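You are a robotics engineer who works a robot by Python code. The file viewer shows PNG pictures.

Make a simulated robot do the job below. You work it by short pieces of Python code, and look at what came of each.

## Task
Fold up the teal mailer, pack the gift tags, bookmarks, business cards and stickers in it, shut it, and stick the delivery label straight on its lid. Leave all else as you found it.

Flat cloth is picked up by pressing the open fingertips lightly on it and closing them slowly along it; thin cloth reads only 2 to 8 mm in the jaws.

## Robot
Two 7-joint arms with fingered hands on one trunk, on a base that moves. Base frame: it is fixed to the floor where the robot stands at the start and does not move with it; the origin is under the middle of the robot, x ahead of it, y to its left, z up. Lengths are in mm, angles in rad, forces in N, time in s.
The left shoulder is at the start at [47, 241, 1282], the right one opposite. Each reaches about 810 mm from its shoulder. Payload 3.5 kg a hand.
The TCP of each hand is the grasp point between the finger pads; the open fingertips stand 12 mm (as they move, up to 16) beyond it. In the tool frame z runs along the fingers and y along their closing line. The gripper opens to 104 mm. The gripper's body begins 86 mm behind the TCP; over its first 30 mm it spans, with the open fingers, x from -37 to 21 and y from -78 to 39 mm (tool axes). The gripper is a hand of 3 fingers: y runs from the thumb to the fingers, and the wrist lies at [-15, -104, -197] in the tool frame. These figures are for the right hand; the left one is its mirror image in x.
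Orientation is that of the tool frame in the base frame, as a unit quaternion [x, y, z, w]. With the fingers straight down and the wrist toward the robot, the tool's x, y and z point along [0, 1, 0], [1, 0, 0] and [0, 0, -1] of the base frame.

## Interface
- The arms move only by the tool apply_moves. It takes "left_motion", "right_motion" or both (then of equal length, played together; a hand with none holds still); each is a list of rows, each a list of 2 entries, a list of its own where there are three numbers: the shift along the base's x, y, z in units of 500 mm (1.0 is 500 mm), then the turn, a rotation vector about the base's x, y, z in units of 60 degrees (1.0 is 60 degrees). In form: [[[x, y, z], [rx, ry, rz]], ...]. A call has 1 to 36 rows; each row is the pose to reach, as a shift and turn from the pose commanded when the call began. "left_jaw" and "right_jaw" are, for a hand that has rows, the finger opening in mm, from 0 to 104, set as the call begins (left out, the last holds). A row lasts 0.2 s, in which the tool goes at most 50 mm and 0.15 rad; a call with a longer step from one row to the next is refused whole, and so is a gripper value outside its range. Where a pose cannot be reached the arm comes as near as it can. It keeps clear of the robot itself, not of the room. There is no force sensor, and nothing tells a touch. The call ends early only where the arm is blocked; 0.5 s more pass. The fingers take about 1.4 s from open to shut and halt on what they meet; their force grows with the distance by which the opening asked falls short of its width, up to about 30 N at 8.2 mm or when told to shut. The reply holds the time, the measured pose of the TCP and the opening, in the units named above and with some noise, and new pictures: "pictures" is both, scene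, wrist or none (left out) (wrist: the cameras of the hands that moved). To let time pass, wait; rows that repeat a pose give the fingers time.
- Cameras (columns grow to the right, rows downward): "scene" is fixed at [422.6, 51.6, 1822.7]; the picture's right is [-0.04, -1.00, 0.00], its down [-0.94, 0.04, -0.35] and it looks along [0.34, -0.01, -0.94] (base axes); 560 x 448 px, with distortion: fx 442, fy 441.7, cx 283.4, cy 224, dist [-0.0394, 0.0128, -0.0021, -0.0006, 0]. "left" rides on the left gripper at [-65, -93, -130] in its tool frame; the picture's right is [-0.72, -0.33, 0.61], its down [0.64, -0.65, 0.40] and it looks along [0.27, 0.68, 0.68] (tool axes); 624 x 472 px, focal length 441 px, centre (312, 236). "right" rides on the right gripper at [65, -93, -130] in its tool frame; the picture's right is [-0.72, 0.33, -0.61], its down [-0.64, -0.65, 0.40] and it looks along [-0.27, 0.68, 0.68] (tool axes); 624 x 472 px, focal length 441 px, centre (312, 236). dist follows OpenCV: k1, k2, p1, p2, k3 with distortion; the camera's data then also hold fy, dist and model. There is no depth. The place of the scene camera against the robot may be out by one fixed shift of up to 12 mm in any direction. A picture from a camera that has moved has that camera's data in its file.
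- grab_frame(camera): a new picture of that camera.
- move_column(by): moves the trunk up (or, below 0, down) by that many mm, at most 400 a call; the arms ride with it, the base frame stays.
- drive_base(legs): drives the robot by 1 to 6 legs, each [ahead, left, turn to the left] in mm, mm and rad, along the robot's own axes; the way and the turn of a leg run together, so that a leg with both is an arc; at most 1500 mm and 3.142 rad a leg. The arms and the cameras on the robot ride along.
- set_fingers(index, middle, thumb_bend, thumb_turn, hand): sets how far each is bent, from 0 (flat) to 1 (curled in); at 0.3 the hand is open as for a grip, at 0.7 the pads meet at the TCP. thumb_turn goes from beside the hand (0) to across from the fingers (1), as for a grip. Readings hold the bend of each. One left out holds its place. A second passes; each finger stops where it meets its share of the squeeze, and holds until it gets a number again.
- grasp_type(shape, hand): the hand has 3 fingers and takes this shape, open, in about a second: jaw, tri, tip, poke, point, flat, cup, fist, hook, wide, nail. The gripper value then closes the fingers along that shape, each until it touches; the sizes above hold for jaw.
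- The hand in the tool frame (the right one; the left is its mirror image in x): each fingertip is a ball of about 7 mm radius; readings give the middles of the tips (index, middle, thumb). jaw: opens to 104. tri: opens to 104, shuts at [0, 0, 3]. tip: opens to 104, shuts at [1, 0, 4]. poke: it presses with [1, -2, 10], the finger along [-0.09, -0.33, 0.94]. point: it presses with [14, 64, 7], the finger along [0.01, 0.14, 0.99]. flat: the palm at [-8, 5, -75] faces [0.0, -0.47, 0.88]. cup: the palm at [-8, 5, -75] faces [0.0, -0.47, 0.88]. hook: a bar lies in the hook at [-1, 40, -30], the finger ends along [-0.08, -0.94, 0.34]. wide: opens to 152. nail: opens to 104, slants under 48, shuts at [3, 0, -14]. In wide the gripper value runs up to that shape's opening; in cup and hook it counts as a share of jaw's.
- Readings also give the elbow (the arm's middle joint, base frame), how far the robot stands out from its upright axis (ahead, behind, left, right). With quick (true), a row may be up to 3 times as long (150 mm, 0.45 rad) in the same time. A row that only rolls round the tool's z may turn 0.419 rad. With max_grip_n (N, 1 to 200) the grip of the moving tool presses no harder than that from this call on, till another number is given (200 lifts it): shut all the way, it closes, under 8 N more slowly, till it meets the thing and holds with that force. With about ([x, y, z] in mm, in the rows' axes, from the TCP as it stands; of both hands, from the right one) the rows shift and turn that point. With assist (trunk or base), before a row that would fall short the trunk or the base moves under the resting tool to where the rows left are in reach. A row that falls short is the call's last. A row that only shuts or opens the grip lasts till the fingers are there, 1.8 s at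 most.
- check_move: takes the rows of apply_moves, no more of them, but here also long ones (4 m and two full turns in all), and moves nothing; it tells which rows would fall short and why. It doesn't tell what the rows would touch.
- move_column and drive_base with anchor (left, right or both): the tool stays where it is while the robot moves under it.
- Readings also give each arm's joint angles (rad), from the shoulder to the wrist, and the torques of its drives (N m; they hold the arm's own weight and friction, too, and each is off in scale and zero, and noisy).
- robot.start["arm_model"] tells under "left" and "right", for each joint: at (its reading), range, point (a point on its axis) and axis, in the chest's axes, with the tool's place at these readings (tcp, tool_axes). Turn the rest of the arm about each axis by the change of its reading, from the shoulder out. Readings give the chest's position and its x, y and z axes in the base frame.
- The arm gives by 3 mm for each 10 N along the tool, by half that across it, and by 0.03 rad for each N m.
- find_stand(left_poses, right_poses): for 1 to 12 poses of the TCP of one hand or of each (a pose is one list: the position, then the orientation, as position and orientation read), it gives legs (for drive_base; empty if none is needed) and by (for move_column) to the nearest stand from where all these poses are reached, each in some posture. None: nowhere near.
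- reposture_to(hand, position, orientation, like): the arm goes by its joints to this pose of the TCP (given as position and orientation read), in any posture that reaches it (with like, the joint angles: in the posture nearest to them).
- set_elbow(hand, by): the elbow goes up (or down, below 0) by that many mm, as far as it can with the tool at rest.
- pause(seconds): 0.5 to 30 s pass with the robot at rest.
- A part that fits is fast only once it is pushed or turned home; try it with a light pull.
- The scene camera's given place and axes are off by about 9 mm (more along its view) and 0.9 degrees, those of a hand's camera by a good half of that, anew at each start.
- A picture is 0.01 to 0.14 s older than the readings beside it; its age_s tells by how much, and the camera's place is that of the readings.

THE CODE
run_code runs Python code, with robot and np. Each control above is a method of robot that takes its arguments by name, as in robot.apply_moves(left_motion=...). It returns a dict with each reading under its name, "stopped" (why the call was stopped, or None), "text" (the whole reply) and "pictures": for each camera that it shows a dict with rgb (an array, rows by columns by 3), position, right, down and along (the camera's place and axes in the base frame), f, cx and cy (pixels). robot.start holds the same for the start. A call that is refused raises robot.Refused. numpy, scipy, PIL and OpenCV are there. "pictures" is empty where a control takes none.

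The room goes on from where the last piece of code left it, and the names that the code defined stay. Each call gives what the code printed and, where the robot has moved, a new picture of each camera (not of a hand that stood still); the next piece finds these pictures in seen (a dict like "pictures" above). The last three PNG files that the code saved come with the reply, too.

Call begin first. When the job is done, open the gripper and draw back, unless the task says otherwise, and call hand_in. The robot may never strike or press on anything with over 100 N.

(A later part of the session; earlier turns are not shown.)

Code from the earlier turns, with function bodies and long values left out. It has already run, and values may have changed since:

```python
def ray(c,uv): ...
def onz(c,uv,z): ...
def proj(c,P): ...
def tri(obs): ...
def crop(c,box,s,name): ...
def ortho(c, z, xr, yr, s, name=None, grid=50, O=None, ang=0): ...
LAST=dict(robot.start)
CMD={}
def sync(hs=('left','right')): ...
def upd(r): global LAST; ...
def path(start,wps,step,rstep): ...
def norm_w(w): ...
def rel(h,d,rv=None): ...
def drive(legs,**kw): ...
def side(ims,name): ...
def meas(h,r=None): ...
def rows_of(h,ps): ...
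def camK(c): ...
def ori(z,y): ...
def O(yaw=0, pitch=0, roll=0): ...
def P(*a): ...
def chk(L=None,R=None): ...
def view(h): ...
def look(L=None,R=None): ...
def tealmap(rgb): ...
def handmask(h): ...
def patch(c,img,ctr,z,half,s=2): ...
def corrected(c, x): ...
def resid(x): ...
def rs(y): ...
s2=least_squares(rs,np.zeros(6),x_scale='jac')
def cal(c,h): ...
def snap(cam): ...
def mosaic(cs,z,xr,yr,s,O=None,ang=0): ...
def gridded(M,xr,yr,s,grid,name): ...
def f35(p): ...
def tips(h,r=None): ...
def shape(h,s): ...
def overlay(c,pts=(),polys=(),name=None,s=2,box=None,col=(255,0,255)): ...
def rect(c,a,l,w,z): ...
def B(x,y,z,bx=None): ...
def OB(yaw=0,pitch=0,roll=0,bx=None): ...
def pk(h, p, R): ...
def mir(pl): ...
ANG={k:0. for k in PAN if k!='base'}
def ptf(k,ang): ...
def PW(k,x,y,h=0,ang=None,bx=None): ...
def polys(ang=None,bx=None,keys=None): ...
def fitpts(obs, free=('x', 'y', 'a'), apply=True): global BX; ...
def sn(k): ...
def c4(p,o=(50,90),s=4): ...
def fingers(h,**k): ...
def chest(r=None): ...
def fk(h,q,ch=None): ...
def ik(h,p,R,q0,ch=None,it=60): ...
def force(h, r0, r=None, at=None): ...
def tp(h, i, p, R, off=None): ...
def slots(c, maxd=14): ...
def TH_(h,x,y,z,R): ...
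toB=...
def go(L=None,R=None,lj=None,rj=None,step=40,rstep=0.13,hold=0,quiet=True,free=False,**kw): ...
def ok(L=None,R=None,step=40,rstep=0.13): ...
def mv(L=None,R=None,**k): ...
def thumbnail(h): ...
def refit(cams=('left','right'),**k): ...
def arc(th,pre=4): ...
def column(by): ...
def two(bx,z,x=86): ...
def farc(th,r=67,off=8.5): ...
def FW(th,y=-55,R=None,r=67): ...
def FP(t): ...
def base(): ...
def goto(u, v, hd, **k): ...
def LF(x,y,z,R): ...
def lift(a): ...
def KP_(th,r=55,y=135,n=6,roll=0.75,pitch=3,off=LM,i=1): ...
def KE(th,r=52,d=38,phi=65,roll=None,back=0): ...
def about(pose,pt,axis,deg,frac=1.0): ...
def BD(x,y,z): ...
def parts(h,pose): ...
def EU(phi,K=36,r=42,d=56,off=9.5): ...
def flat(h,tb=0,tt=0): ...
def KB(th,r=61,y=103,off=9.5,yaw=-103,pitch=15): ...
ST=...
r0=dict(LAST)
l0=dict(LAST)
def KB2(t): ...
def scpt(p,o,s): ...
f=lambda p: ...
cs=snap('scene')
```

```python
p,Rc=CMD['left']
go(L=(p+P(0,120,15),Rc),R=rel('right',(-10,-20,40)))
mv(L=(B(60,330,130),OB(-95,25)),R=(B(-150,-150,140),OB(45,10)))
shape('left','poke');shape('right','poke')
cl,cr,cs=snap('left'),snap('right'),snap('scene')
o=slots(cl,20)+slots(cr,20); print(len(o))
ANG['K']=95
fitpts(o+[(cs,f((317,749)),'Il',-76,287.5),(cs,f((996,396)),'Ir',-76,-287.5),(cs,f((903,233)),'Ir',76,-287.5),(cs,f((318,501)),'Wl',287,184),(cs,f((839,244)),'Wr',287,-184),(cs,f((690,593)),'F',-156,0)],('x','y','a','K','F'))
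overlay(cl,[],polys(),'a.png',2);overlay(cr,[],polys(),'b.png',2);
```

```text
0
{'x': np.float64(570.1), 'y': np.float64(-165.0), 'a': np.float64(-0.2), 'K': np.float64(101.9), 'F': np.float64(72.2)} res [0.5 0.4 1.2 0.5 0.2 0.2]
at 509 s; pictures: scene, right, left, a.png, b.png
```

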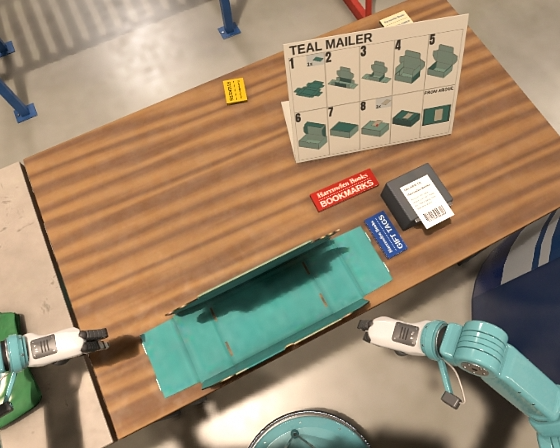

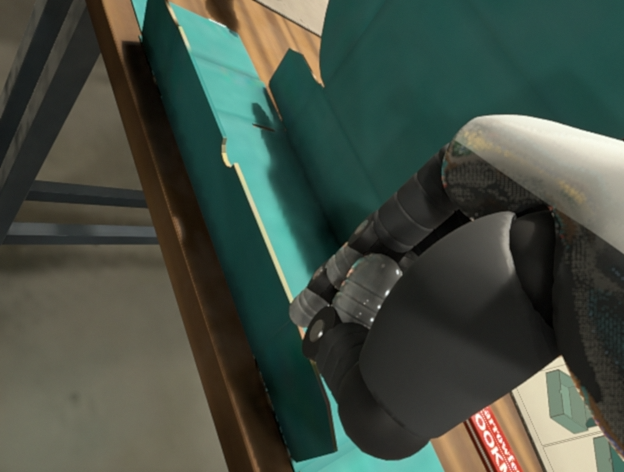

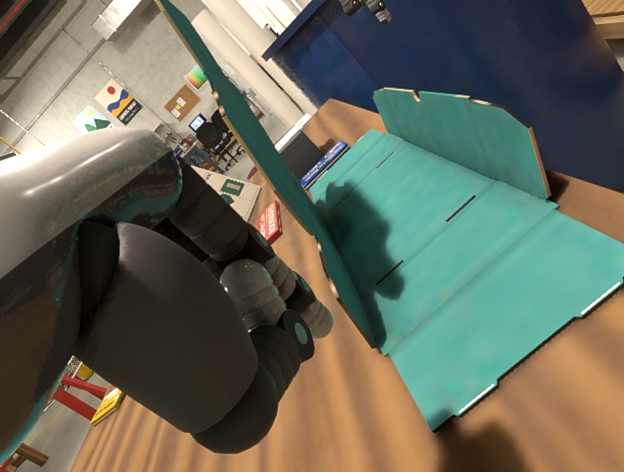

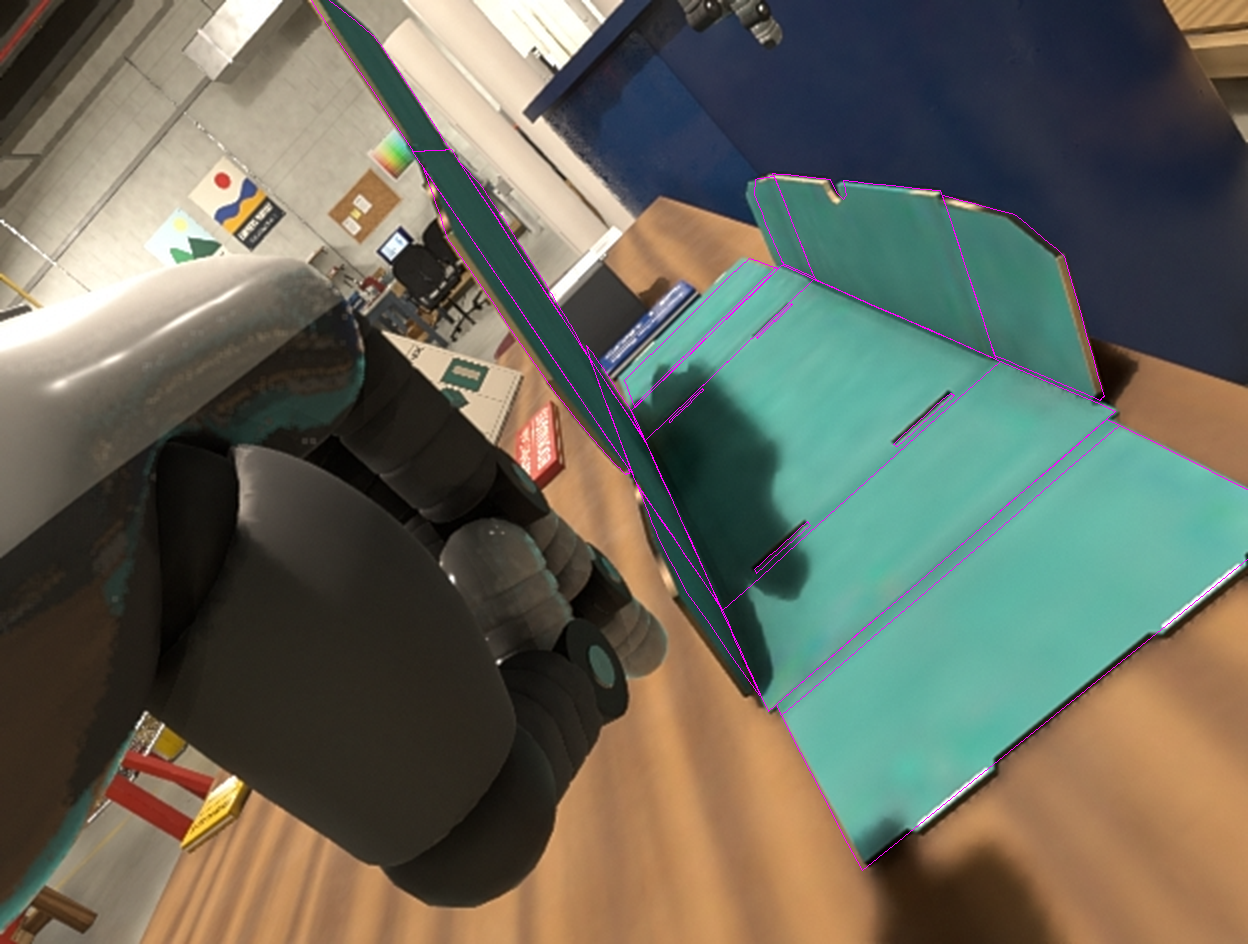

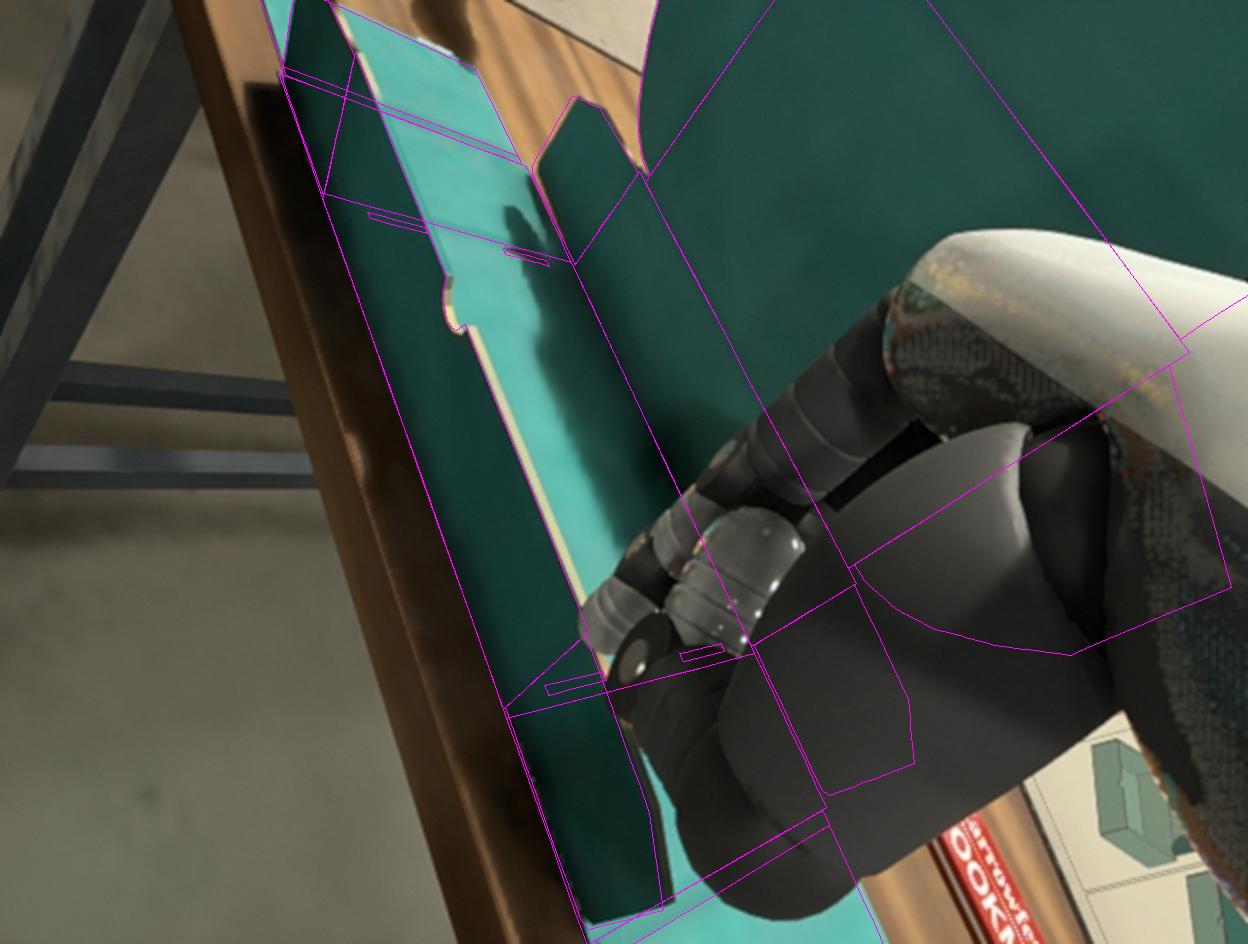

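```python
goto(80,-110,-10)
column(30)
shape('right','jaw'); go(rj=0,max_grip_n=200)
LP=(-1.6,-0.5,3.0); print(LAST['left_fingertips'])
HR=OB(60,0)
def KI(th,r=62,y=65): return tp('left',0,PW('K',82+r,y,9,dict(ANG,K=th)),OB(-20,35),off=LP)
w=KI(125)
mv(L=[(B(-20,170,150),OB(-50,25)),(w[0]+P(-10,0,70),w[1]),w],R=[(B(-20,-70,130),HR),(B(-10,-60,32),HR)])
go(R=(B(-10,-60,6),HR),step=8,hold=1)
def kfit(cs,guess):
    ANG['K']=guess
    return cs
go(L=[KI(t) for t in (105,95,85,76)],step=8,hold=2); print(toB(tips('left')[0])); c1=snap('scene')
go(L=[KI(t) for t in (90,105,122)],step=10,hold=2); c2=snap('scene')
side([overlay(c1,[],polys(dict(ANG,K=75),keys=['K','D','T','Wl','Wr','Il','Ir']),None,2.3,(110,150,410,420)),overlay(c2,[],polys(dict(ANG,K=90),keys=['K','D','T','Wl','Wr','Il','Ir']),None,2.3,(110,150,410,420))],'a.png')
```

```text
base [112.7, -70.3, 0.267] [454.0, 240.0, 707.0, 459.0]
base uv [  73.4 -110.7   -9.2]
chest [ 123.56 -118.03 1192.7 ]
[[-2.9, -0.7, 3.4], [9.1, -4.2, -47.1], [-6.0, -3.3, -41.1]]
OFF right at [ 560.71 -224.47  812.2 ] err [0.81 0.48 5.9 ] rot err [ 0.01 -0.01  0.  ] w 0.3
[88.91 64.27 62.92]
at 529 s; pictures: scene, right, left, a.png
```

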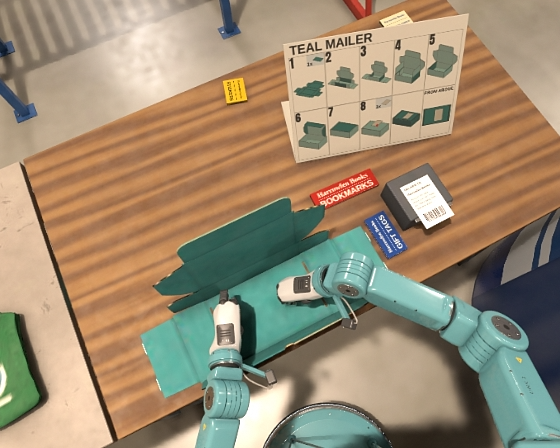

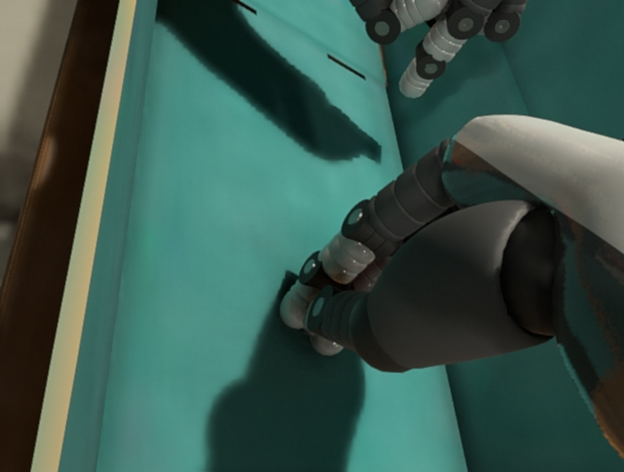

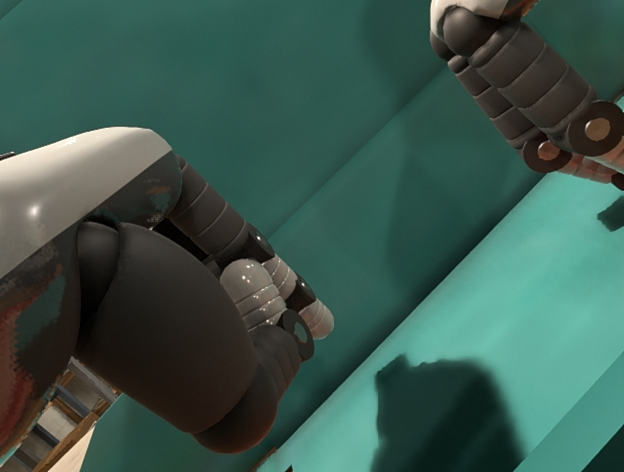

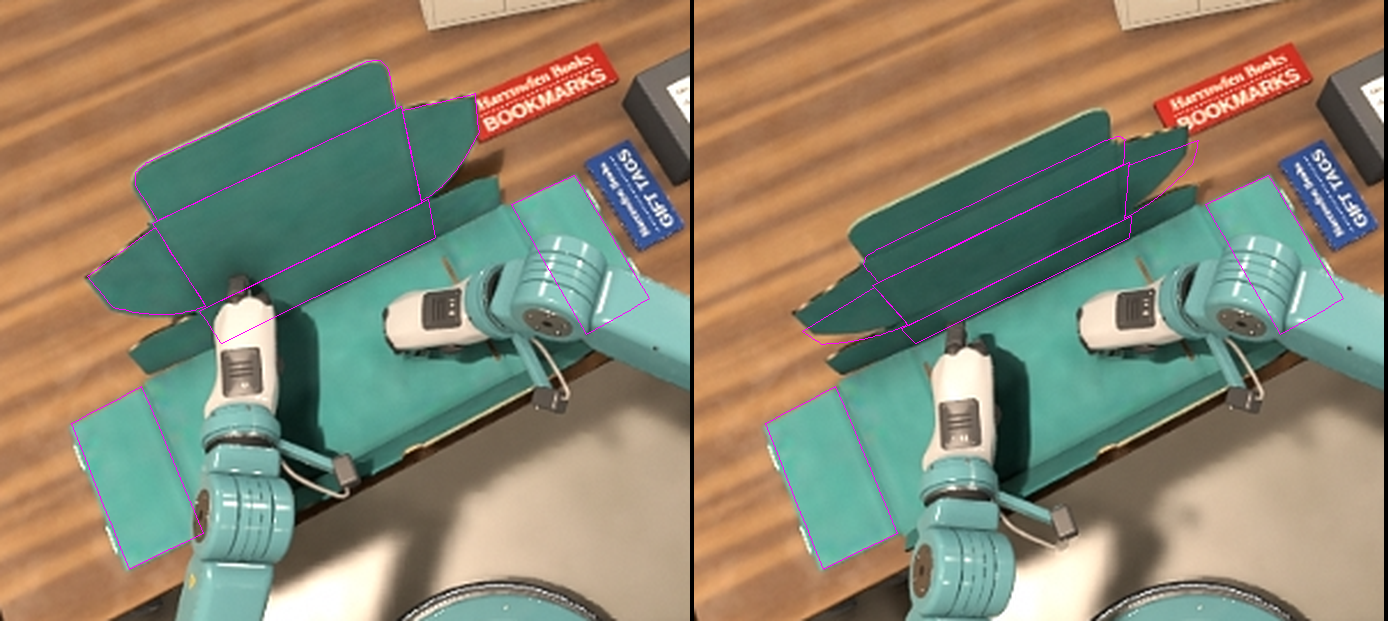

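```python
ANG['K']=85.5
go(R=rel('right',(0,0,25)),L=rel('left',(-20,0,70)))
HR=OB(72,0)
def FO(th,r=65,y=50): return tp('left',0,PW('F',-82-r,y,-9,dict(ANG,F=th)),OB(-8,np.interp(th,[70,135],[35,22])),off=LP)
w=FO(55)
mv(L=[(w[0]+P(0,0,70),w[1]),w],R=(B(38,-45,32),HR))
go(R=(B(38,-45,6),HR),step=8,hold=1); l0=dict(LAST)
go(L=[FO(t) for t in (70,85,100,112,124,135)],step=8,hold=3); print(toB(tips('left')[0]),force('left',l0)); c1=snap('right'); s1=snap('scene')
go(L=[FO(t) for t in (120,105,90,70)],step=10,hold=2); c2=snap('right'); s2=snap('scene')
side([overlay(s1,[],polys(dict(ANG,F=135),keys=['F','Fel','Fer','Il','Ir']),None,2.6,(130,230,390,420)),overlay(s2,[],polys(dict(ANG,F=90),keys=['F','Fel','Fer','Il','Ir']),None,2.6,(130,230,390,420))],'a.png')
overlay(c2,[],polys(dict(ANG,F=90)),'b.png',2);
```

```text
('left hand would fall short', "row 2, 3 (row 2: the arm would meet the robot's body; short by 48.0 mm and 0.07 rad; the last pose is in reach with the trunk moved by 50.0 mm; with assist the robot looks for a place from which the rows are in reach)")
Traceback (most recent call last):
  File "code77", line 7, in <module>
    mv(L=[(w[0]+P(0,0,70),w[1]),w],R=(B(38,-45,32),HR))
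    ~~^^^^^^^^^^^^^^^^^^^^^^^^^^^^^^^^^^^^^^^^^^^^^^^^^
  File "code32", line 42, in mv
    if not ok(L,R): raise RuntimeError('not in reach')
                    ^^^^^^^^^^^^^^^^^^^^^^^^^^^^^^^^^^
RuntimeError: not in reach
at 530 s; pictures: scene, right, left
```

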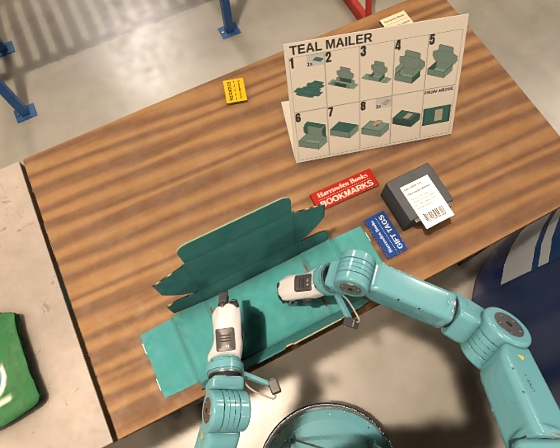

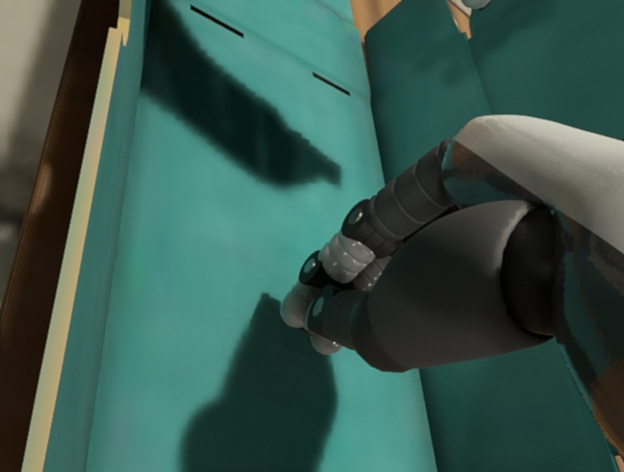

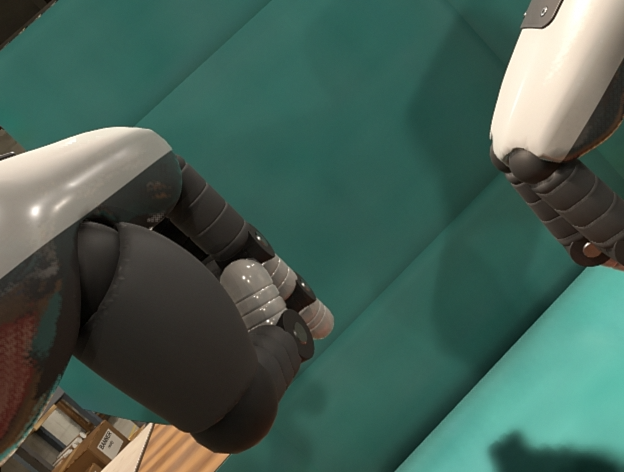

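```python
goto(20,-150,3,anchor='both')
w=FO(55)
mv(L=[(w[0]+P(0,0,70),w[1]),w],R=(B(38,-45,32),HR))
go(R=(B(38,-45,6),HR),step=8,hold=1); l0=dict(LAST)
go(L=[FO(t) for t in (70,85,100,112,124,135)],step=8,hold=3); print(toB(tips('left')[0]),force('left',l0)); c1=snap('right'); s1=snap('scene')
go(L=[FO(t) for t in (120,105,90,70)],step=10,hold=2); c2=snap('right'); s2=snap('scene')
side([overlay(s1,[],polys(dict(ANG,F=135),keys=['F','Fel','Fer','Il','Ir']),None,2.6,(130,230,390,420)),overlay(s2,[],polys(dict(ANG,F=90),keys=['F','Fel','Fer','Il','Ir']),None,2.6,(130,230,390,420))],'a.png')
overlay(c2,[],polys(dict(ANG,F=90)),'b.png',2);
```

```text
base [83.2, -127.0, 0.469] [601.0, 240.0, 340.0, 453.0]
base uv [  23.  -150.1    2.3]
OFF right at [ 608.99 -210.67  812.4 ] err [ 1.04 -0.55  6.1 ] rot err [ 0.01 -0.01 -0.  ] w 0.3
[-43.03  48.41  55.89] [-11.4    1.48   2.46]
at 544 s; pictures: scene, right, left, a.png, b.png
```

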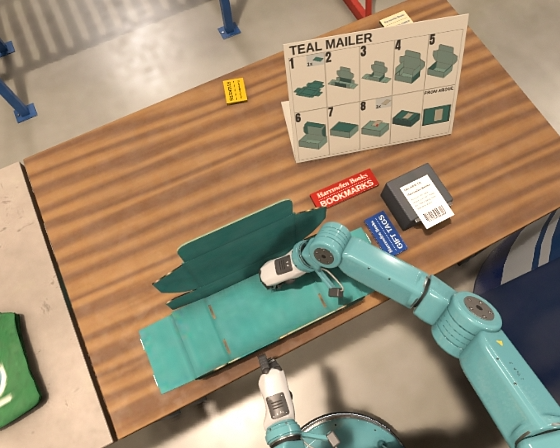

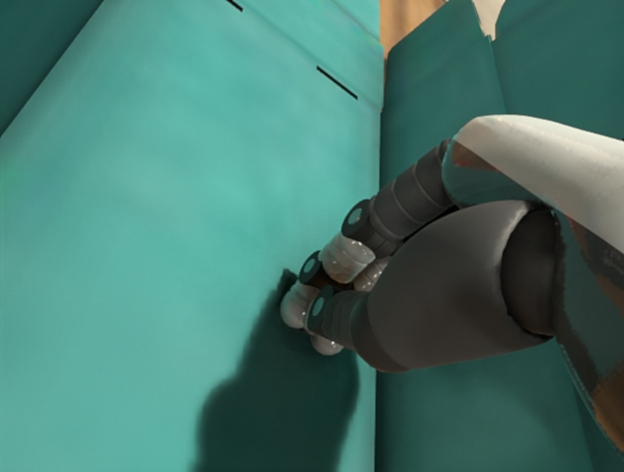

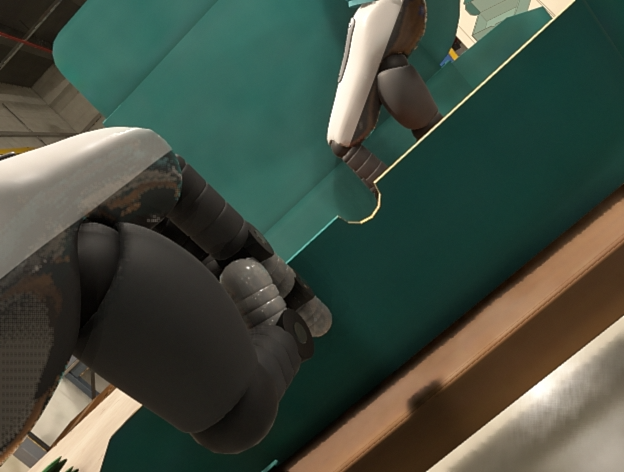

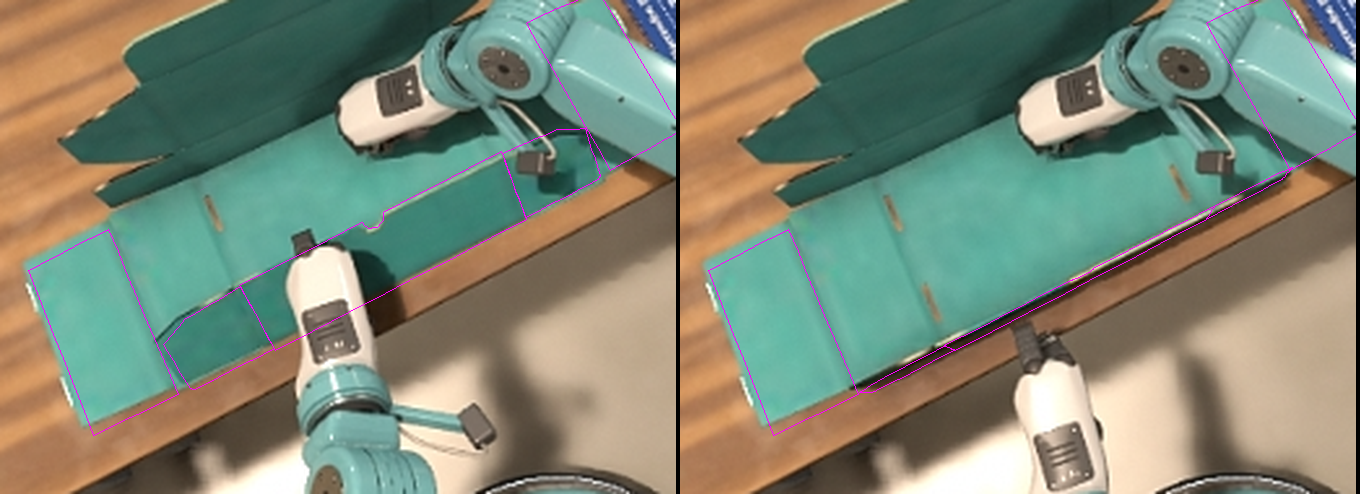

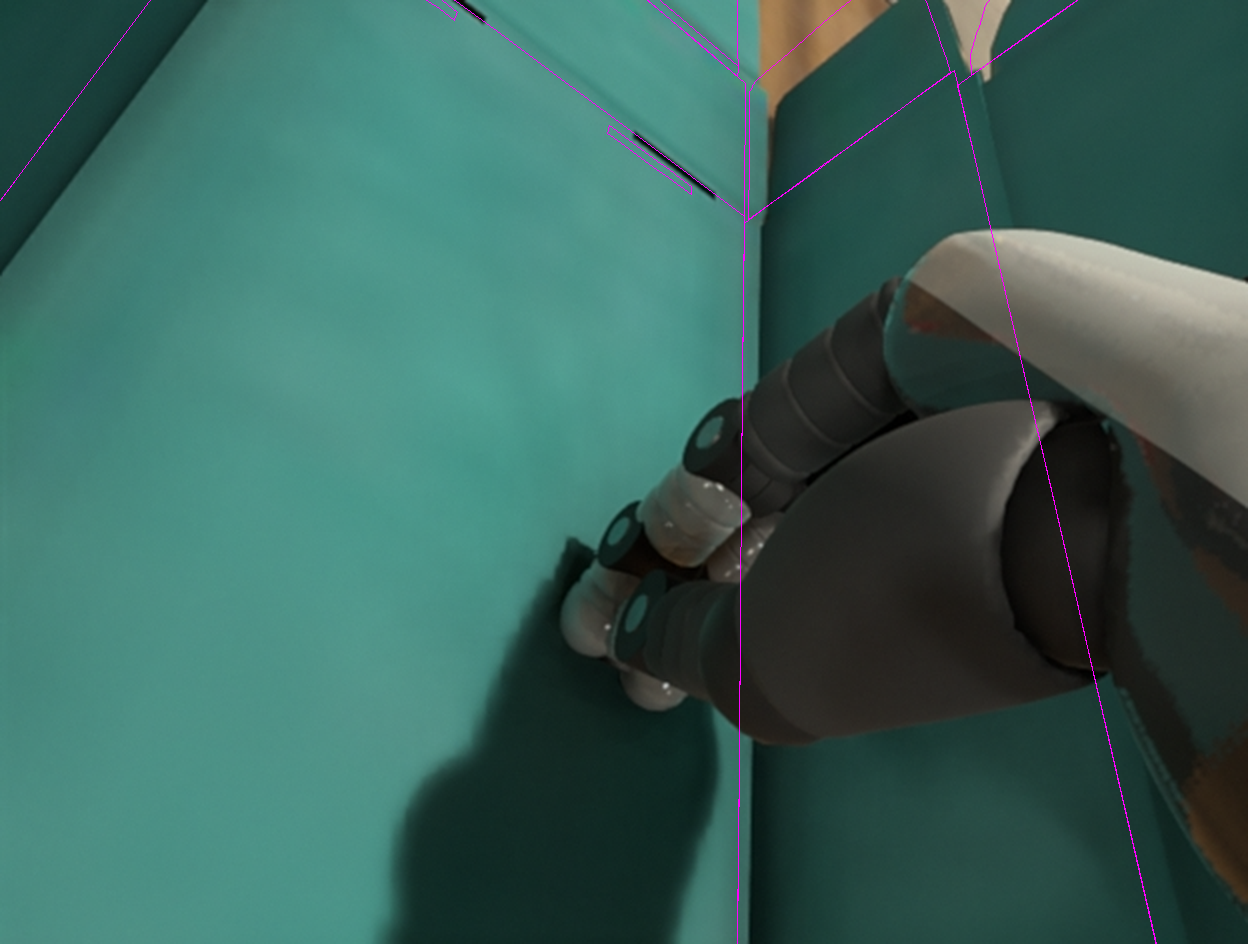

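```python
cl,cr,cs=sn('left'),sn('right'),sn('scene'); g=lambda p:scpt((p[0]-680,p[1]),(130,230),2.6)
ANG['F']=90
fitpts([(cs,g((704,263)),'Il',76,287.5),(cs,g((770,428)),'Il',-76,287.5),(cs,g((893,213)),'base',42.5,119.5),(cs,g((933,303)),'base',-42.5,119.5),(cs,g((1179,182)),'base',-42.5,-119.5),(cr,(337,82),'base',42.5,119.5),(cl,(339,218),'F',-160,10),(cl,(374,182),'F',-160,-10),(cs,g((738,138)),'Wl',287,184),(cr,(492,38),'K',158,120)],('x','y','a','F','K'))
side([overlay(cl,[],polys(),s=1),overlay(cr,[],polys(),s=1)],'a.png')
```

```text
{'x': np.float64(579.1), 'y': np.float64(-161.8), 'a': np.float64(0.3), 'F': np.float64(82.6), 'K': np.float64(85.0)} res [1.4 0.9 0.6 1.4 4.  2.3 1.8 3.1 1.8 7.9]
at 544 s; pictures: a.png
```

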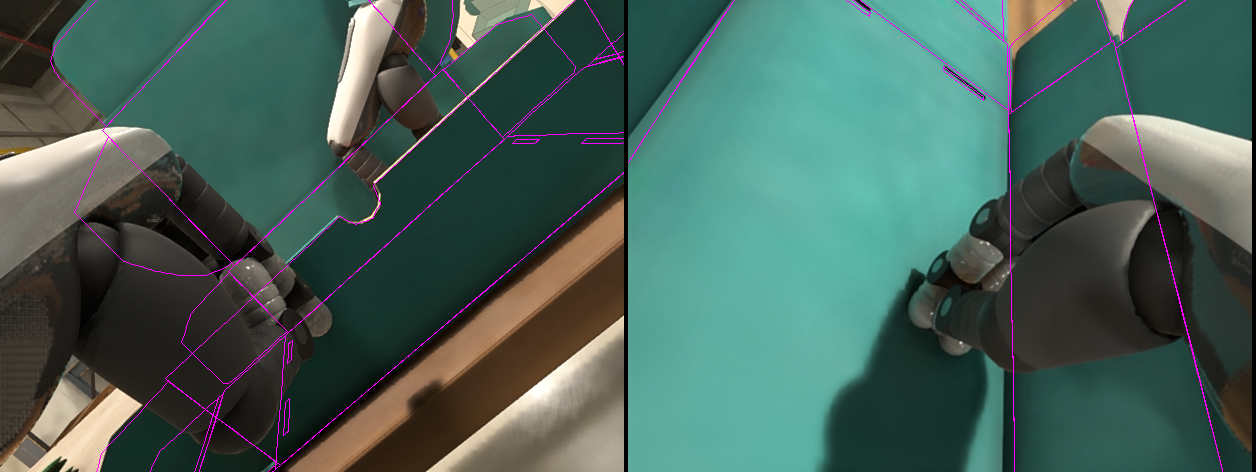

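```python
go(R=(CMD['right'][0]+P(0,0,-1.5),CMD['right'][1]))
go(L=[FO(t,y=35) for t in (70,85,100,112,124,132,137)],step=8,hold=3); print(toB(tips('left')[0]),force('left',l0)); s1=snap('scene')
go(L=[FO(t,y=45) for t in (120,105,90,72)],step=10,hold=2); s2=snap('scene'); cl=snap('left'); cr=snap('right')
side([overlay(s1,[],polys(dict(ANG,F=135),keys=['F','Fel','Fer','Il','Ir']),None,2.6,(130,230,390,420)),overlay(s2,[],polys(dict(ANG,F=88),keys=['F','Fel','Fer','Il','Ir']),None,2.6,(130,230,390,420))],'a.png')
side([overlay(cl,[],polys(dict(ANG,F=88)),s=1),overlay(cr,[],polys(dict(ANG,F=88)),s=1)],'b.png')
```

```text
OFF right at [ 609.97 -207.81  811.5 ] err [2.02 2.3  6.7 ] rot err [ 0.01 -0.01 -0.  ] w 0.3
[-41.48  33.12  54.36] [-12.47   1.68   2.98]
at 551 s; pictures: scene, left, a.png, b.png
```

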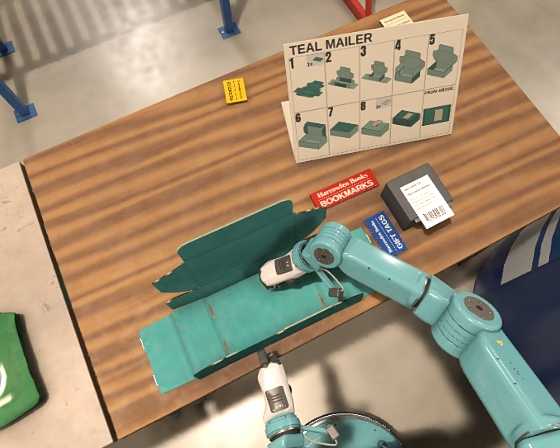

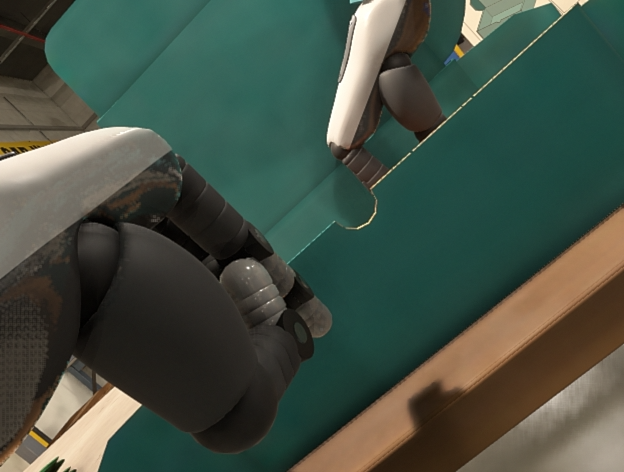

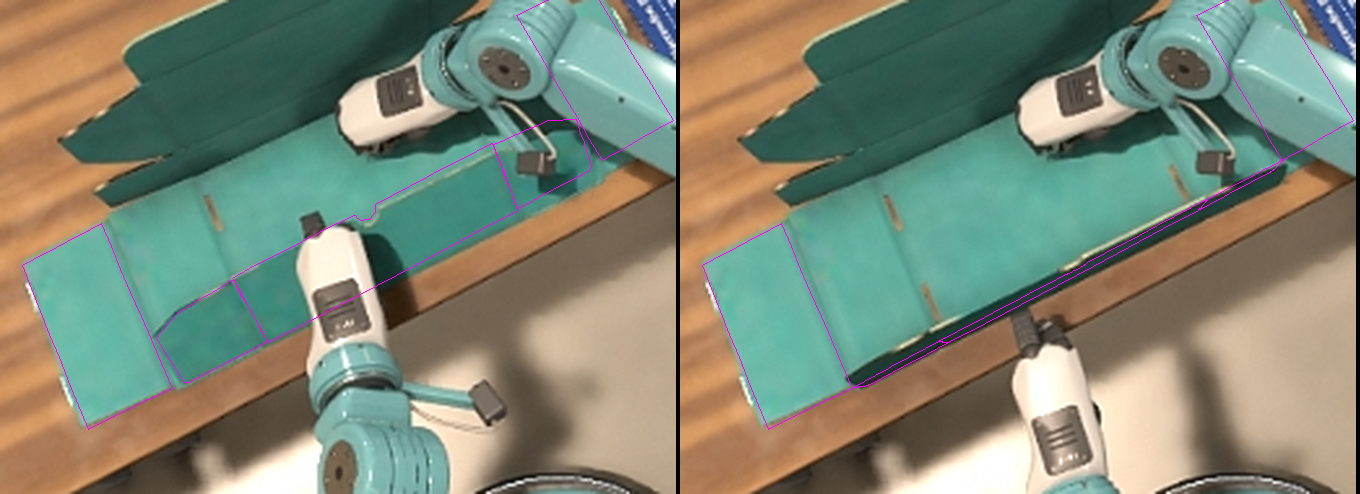

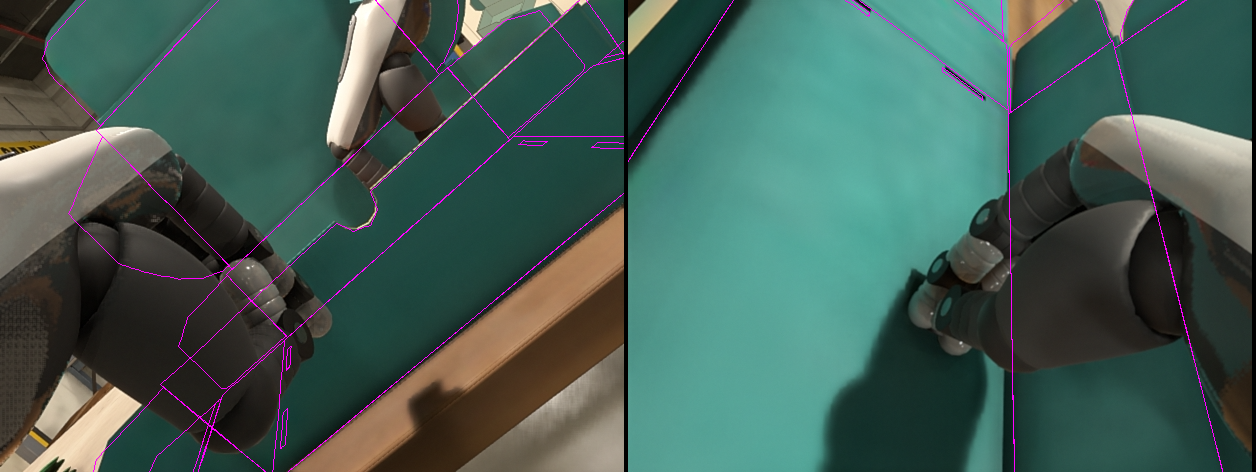

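```python
crop(s2,(130,230,390,420),5,'a.png')
g5=lambda p:scpt((p[0]-680,p[1]),(130,230),2.6)
fitpts([(s2,g5((1073,266)),'F',-154,0),(cl,(335,221),'F',-160,10),(cl,(371,189),'F',-160,-10),(s2,g5((893,213)),'base',42.5,119.5),(s2,g5((933,303)),'base',-42.5,119.5),(s2,g5((1179,182)),'base',-42.5,-119.5),(s2,g5((704,263)),'Il',76,287.5),(s2,g5((770,428)),'Il',-76,287.5)],('x','y','a','F'))
```

```text
{'x': np.float64(574.1), 'y': np.float64(-163.6), 'a': np.float64(-0.8), 'F': np.float64(94.4)} res [0.7 1.2 1.4 1.1 0.8 0.8 0.5 0.7]
at 551 s; pictures: a.png
```

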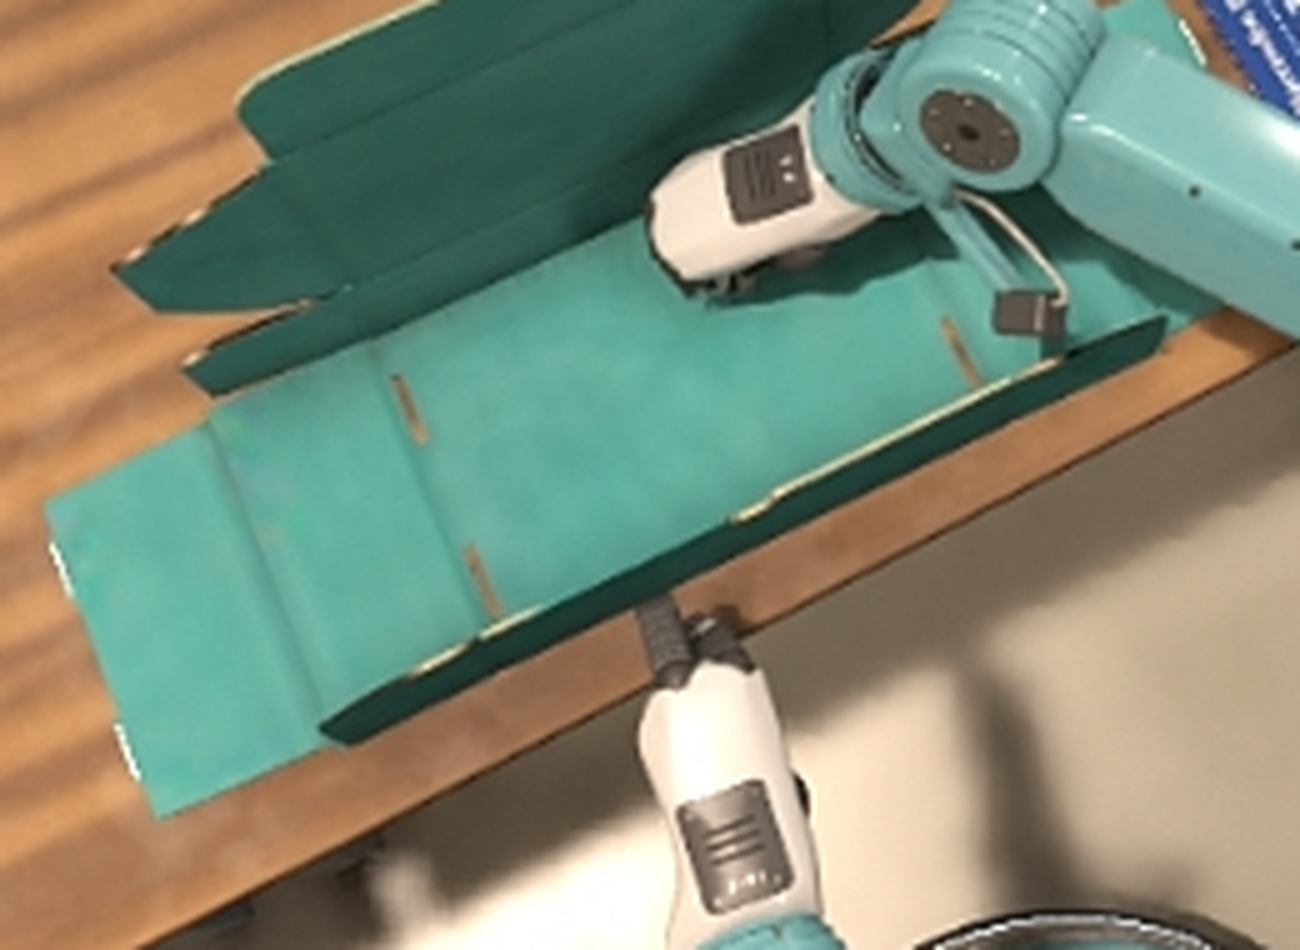

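```python
def FI(th,r=66,y=55): return tp('left',0,PW('F',-82-r,y,9,dict(ANG,F=th)),OB(-15,0),off=LP)
w=FI(112)
go(L=rel('left',(-10,0,65)))
mv(L=[(w[0]+P(0,0,50),w[1]),w])
go(L=[FI(t) for t in (95,85,75)],step=8,hold=2); print(toB(tips('left')[0]))
go(L=[FI(t) for t in (90,108)],step=8,hold=1)
mv(L=[rel('left',(0,0,50)),(B(-10,300,130),OB(-80,15))],R=rel('right',(0,0,30)))
cl,cs=snap('left'),snap('scene'); ANG['F']=87
overlay(cl,[],polys(),'a.png',2); overlay(cs,[],polys(),'b.png',4,(130,190,400,420));
```

```text
[-89.9   53.87  67.4 ]
at 560 s; pictures: scene, right, left, a.png, b.png
```

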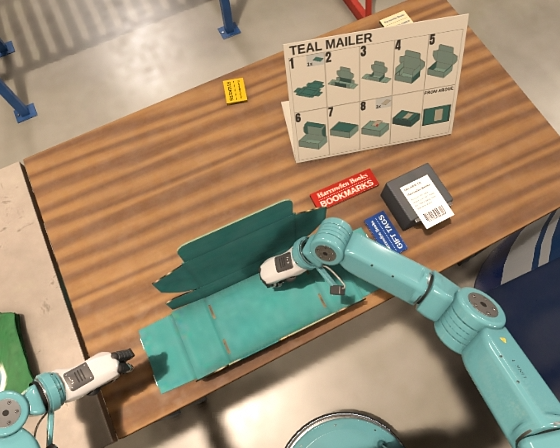

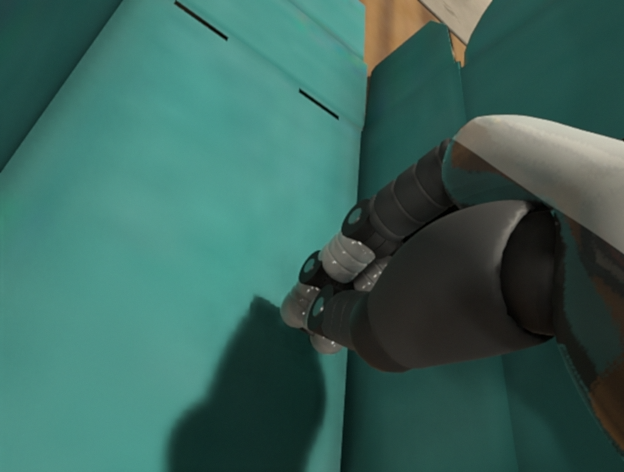

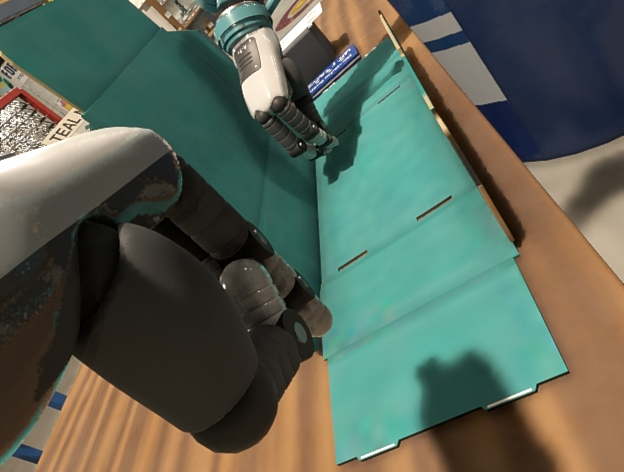

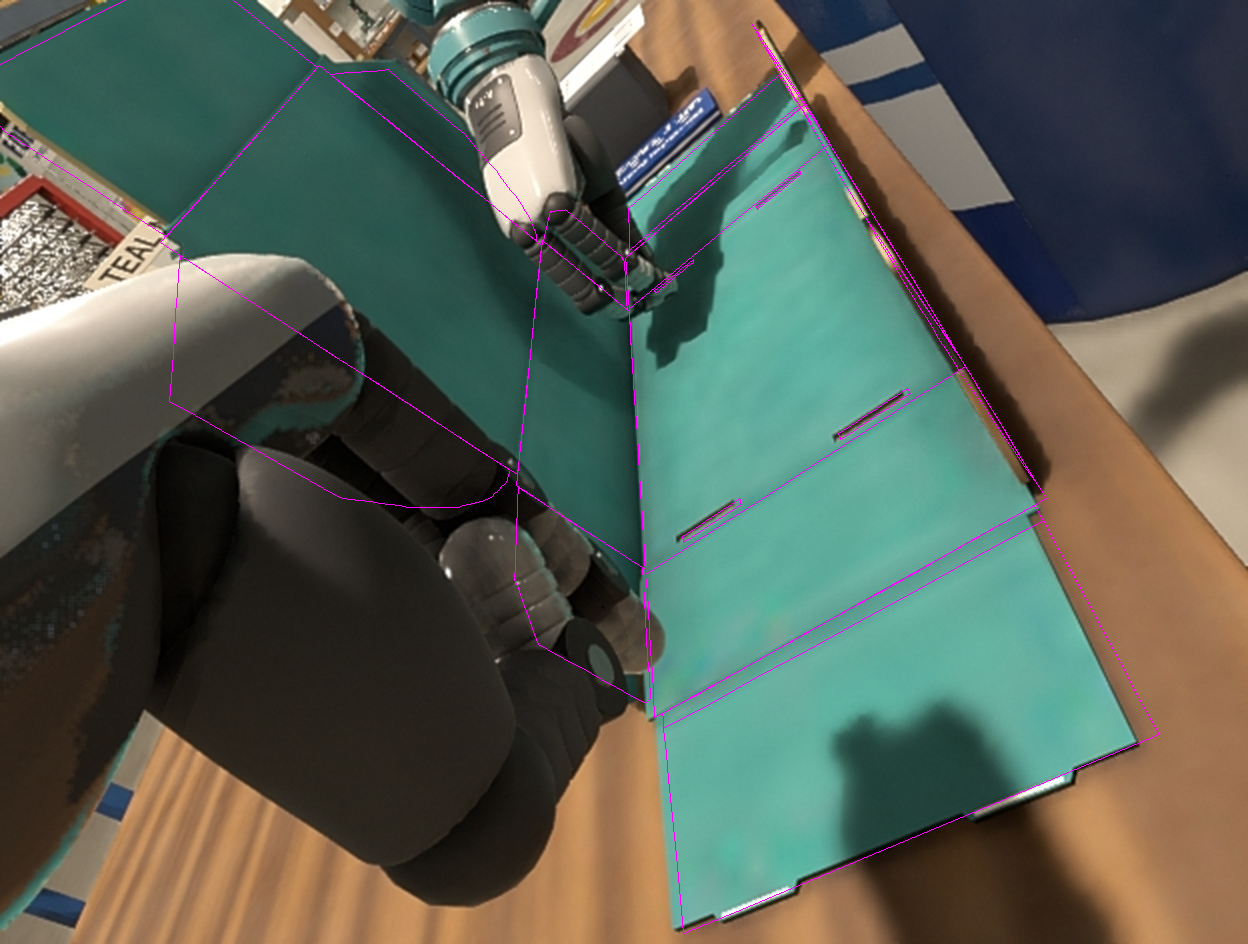

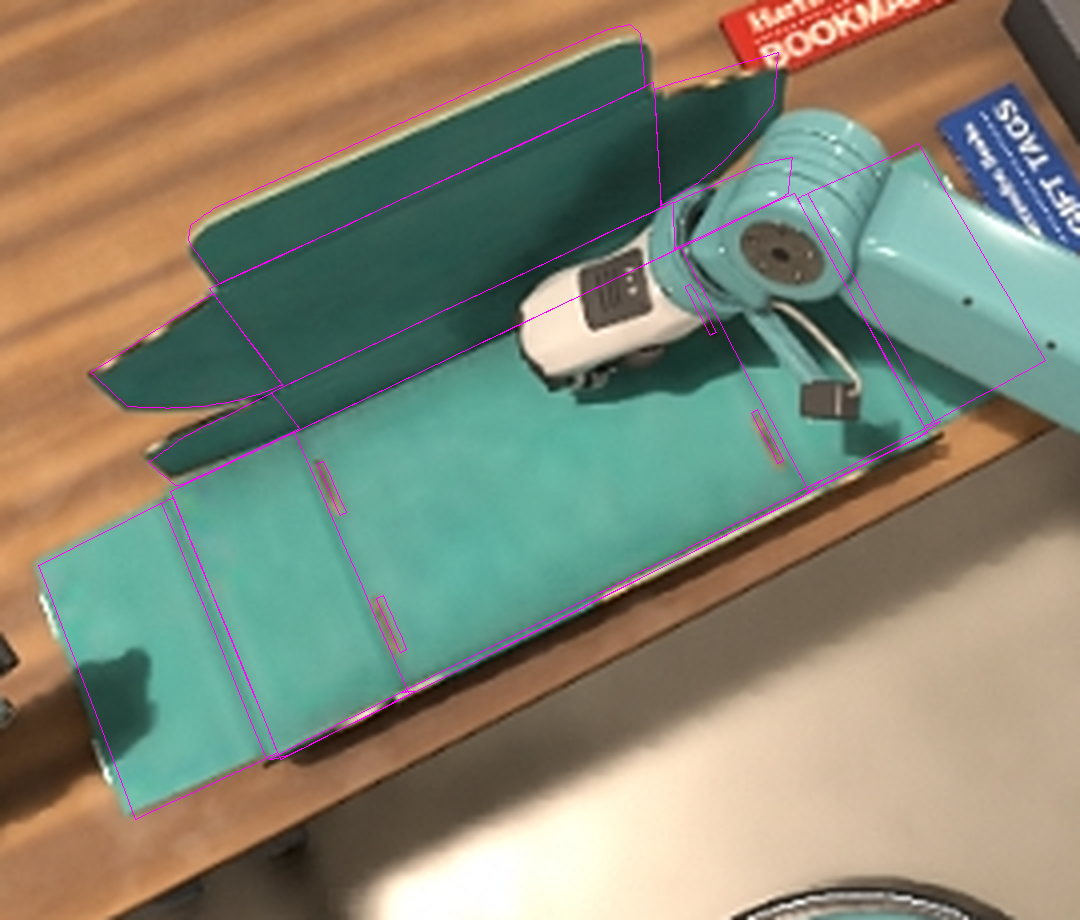

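```python
ANG['F']=86;ANG['K']=86;ANG['Kel']=-2
goto(85,-110,-10,anchor='right')
HR=OB(70,0)
mv(L=(B(-10,290,130),OB(-80,15)),R=(B(0,-40,40),HR))
refit(maxd=12)
PK={'left':(-2.0,-0.5,3.0),'right':(2.0,-0.5,3.0)}
def EP(ear,phi,z=42,d=60,off=9,pitch=38):
    s=1 if ear[-1]=='l' else -1; h='left' if s==1 else 'right'; fr=ear[0]=='F'
    p=PW(ear,(-1 if fr else 1)*(82+z),s*(122.5+d),-off,dict(ANG,**{ear:phi}))
    yaw=np.interp(phi,[0,60,135],[-50,-75,-100]) if fr else np.interp(phi,[0,45,135],[-112,-100,-78])
    return tp(h,0,p,OB(s*yaw,pitch),off=PK[h])
w=EP('Fel',-15)
print(ok(L=[(w[0]+P(0,10,70),w[1])]+[EP('Fel',t) for t in range(-15,135,20)]))
mv(L=[(w[0]+P(0,10,70),w[1]),w])
go(R=(B(0,-40,6),HR),step=8,hold=1)
go(L=[EP('Fel',t) for t in range(0,61,10)],step=12,hold=1); c1=snap('right')
go(L=[EP('Fel',t) for t in list(range(70,121,10))+[129]],step=12,hold=2); print(toB(tips('left')[0])); c2=snap('right'); s1=snap('scene')
go(L=[EP('Fel',t) for t in (115,100,85,70,60)],step=12,hold=1); s2=snap('scene')
K_=['F','Fel','K','Kel','base']
side([overlay(s1,[],polys(dict(ANG,Fel=128),keys=K_),None,4,(130,270,290,410)),overlay(s2,[],polys(dict(ANG,Fel=88),keys=K_),None,4,(130,270,290,410))],'a.png')
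side([c1,c2],'b.png')
```

```text
base [121.4, -62.1, 0.255] [605.0, 240.0, 485.0, 370.0]
base uv [  84.7 -106.9   -9.9]
{'x': np.float64(576.4), 'y': np.float64(-164.4), 'a': np.float64(-1.8)} res [0. 0.]
True
OFF right at [ 573.82 -204.4   812.3 ] err [-1.31  0.01  6.  ] rot err [ 0.   -0.01 -0.  ] w 0.3
OFF left at [545.76   2.73 851.8 ] err [0.25 3.89 2.62] rot err [-0.   -0.   -0.01] w 0.1
[-33.25  90.81  48.58]
at 577 s; pictures: scene, right, left, a.png, b.png
```

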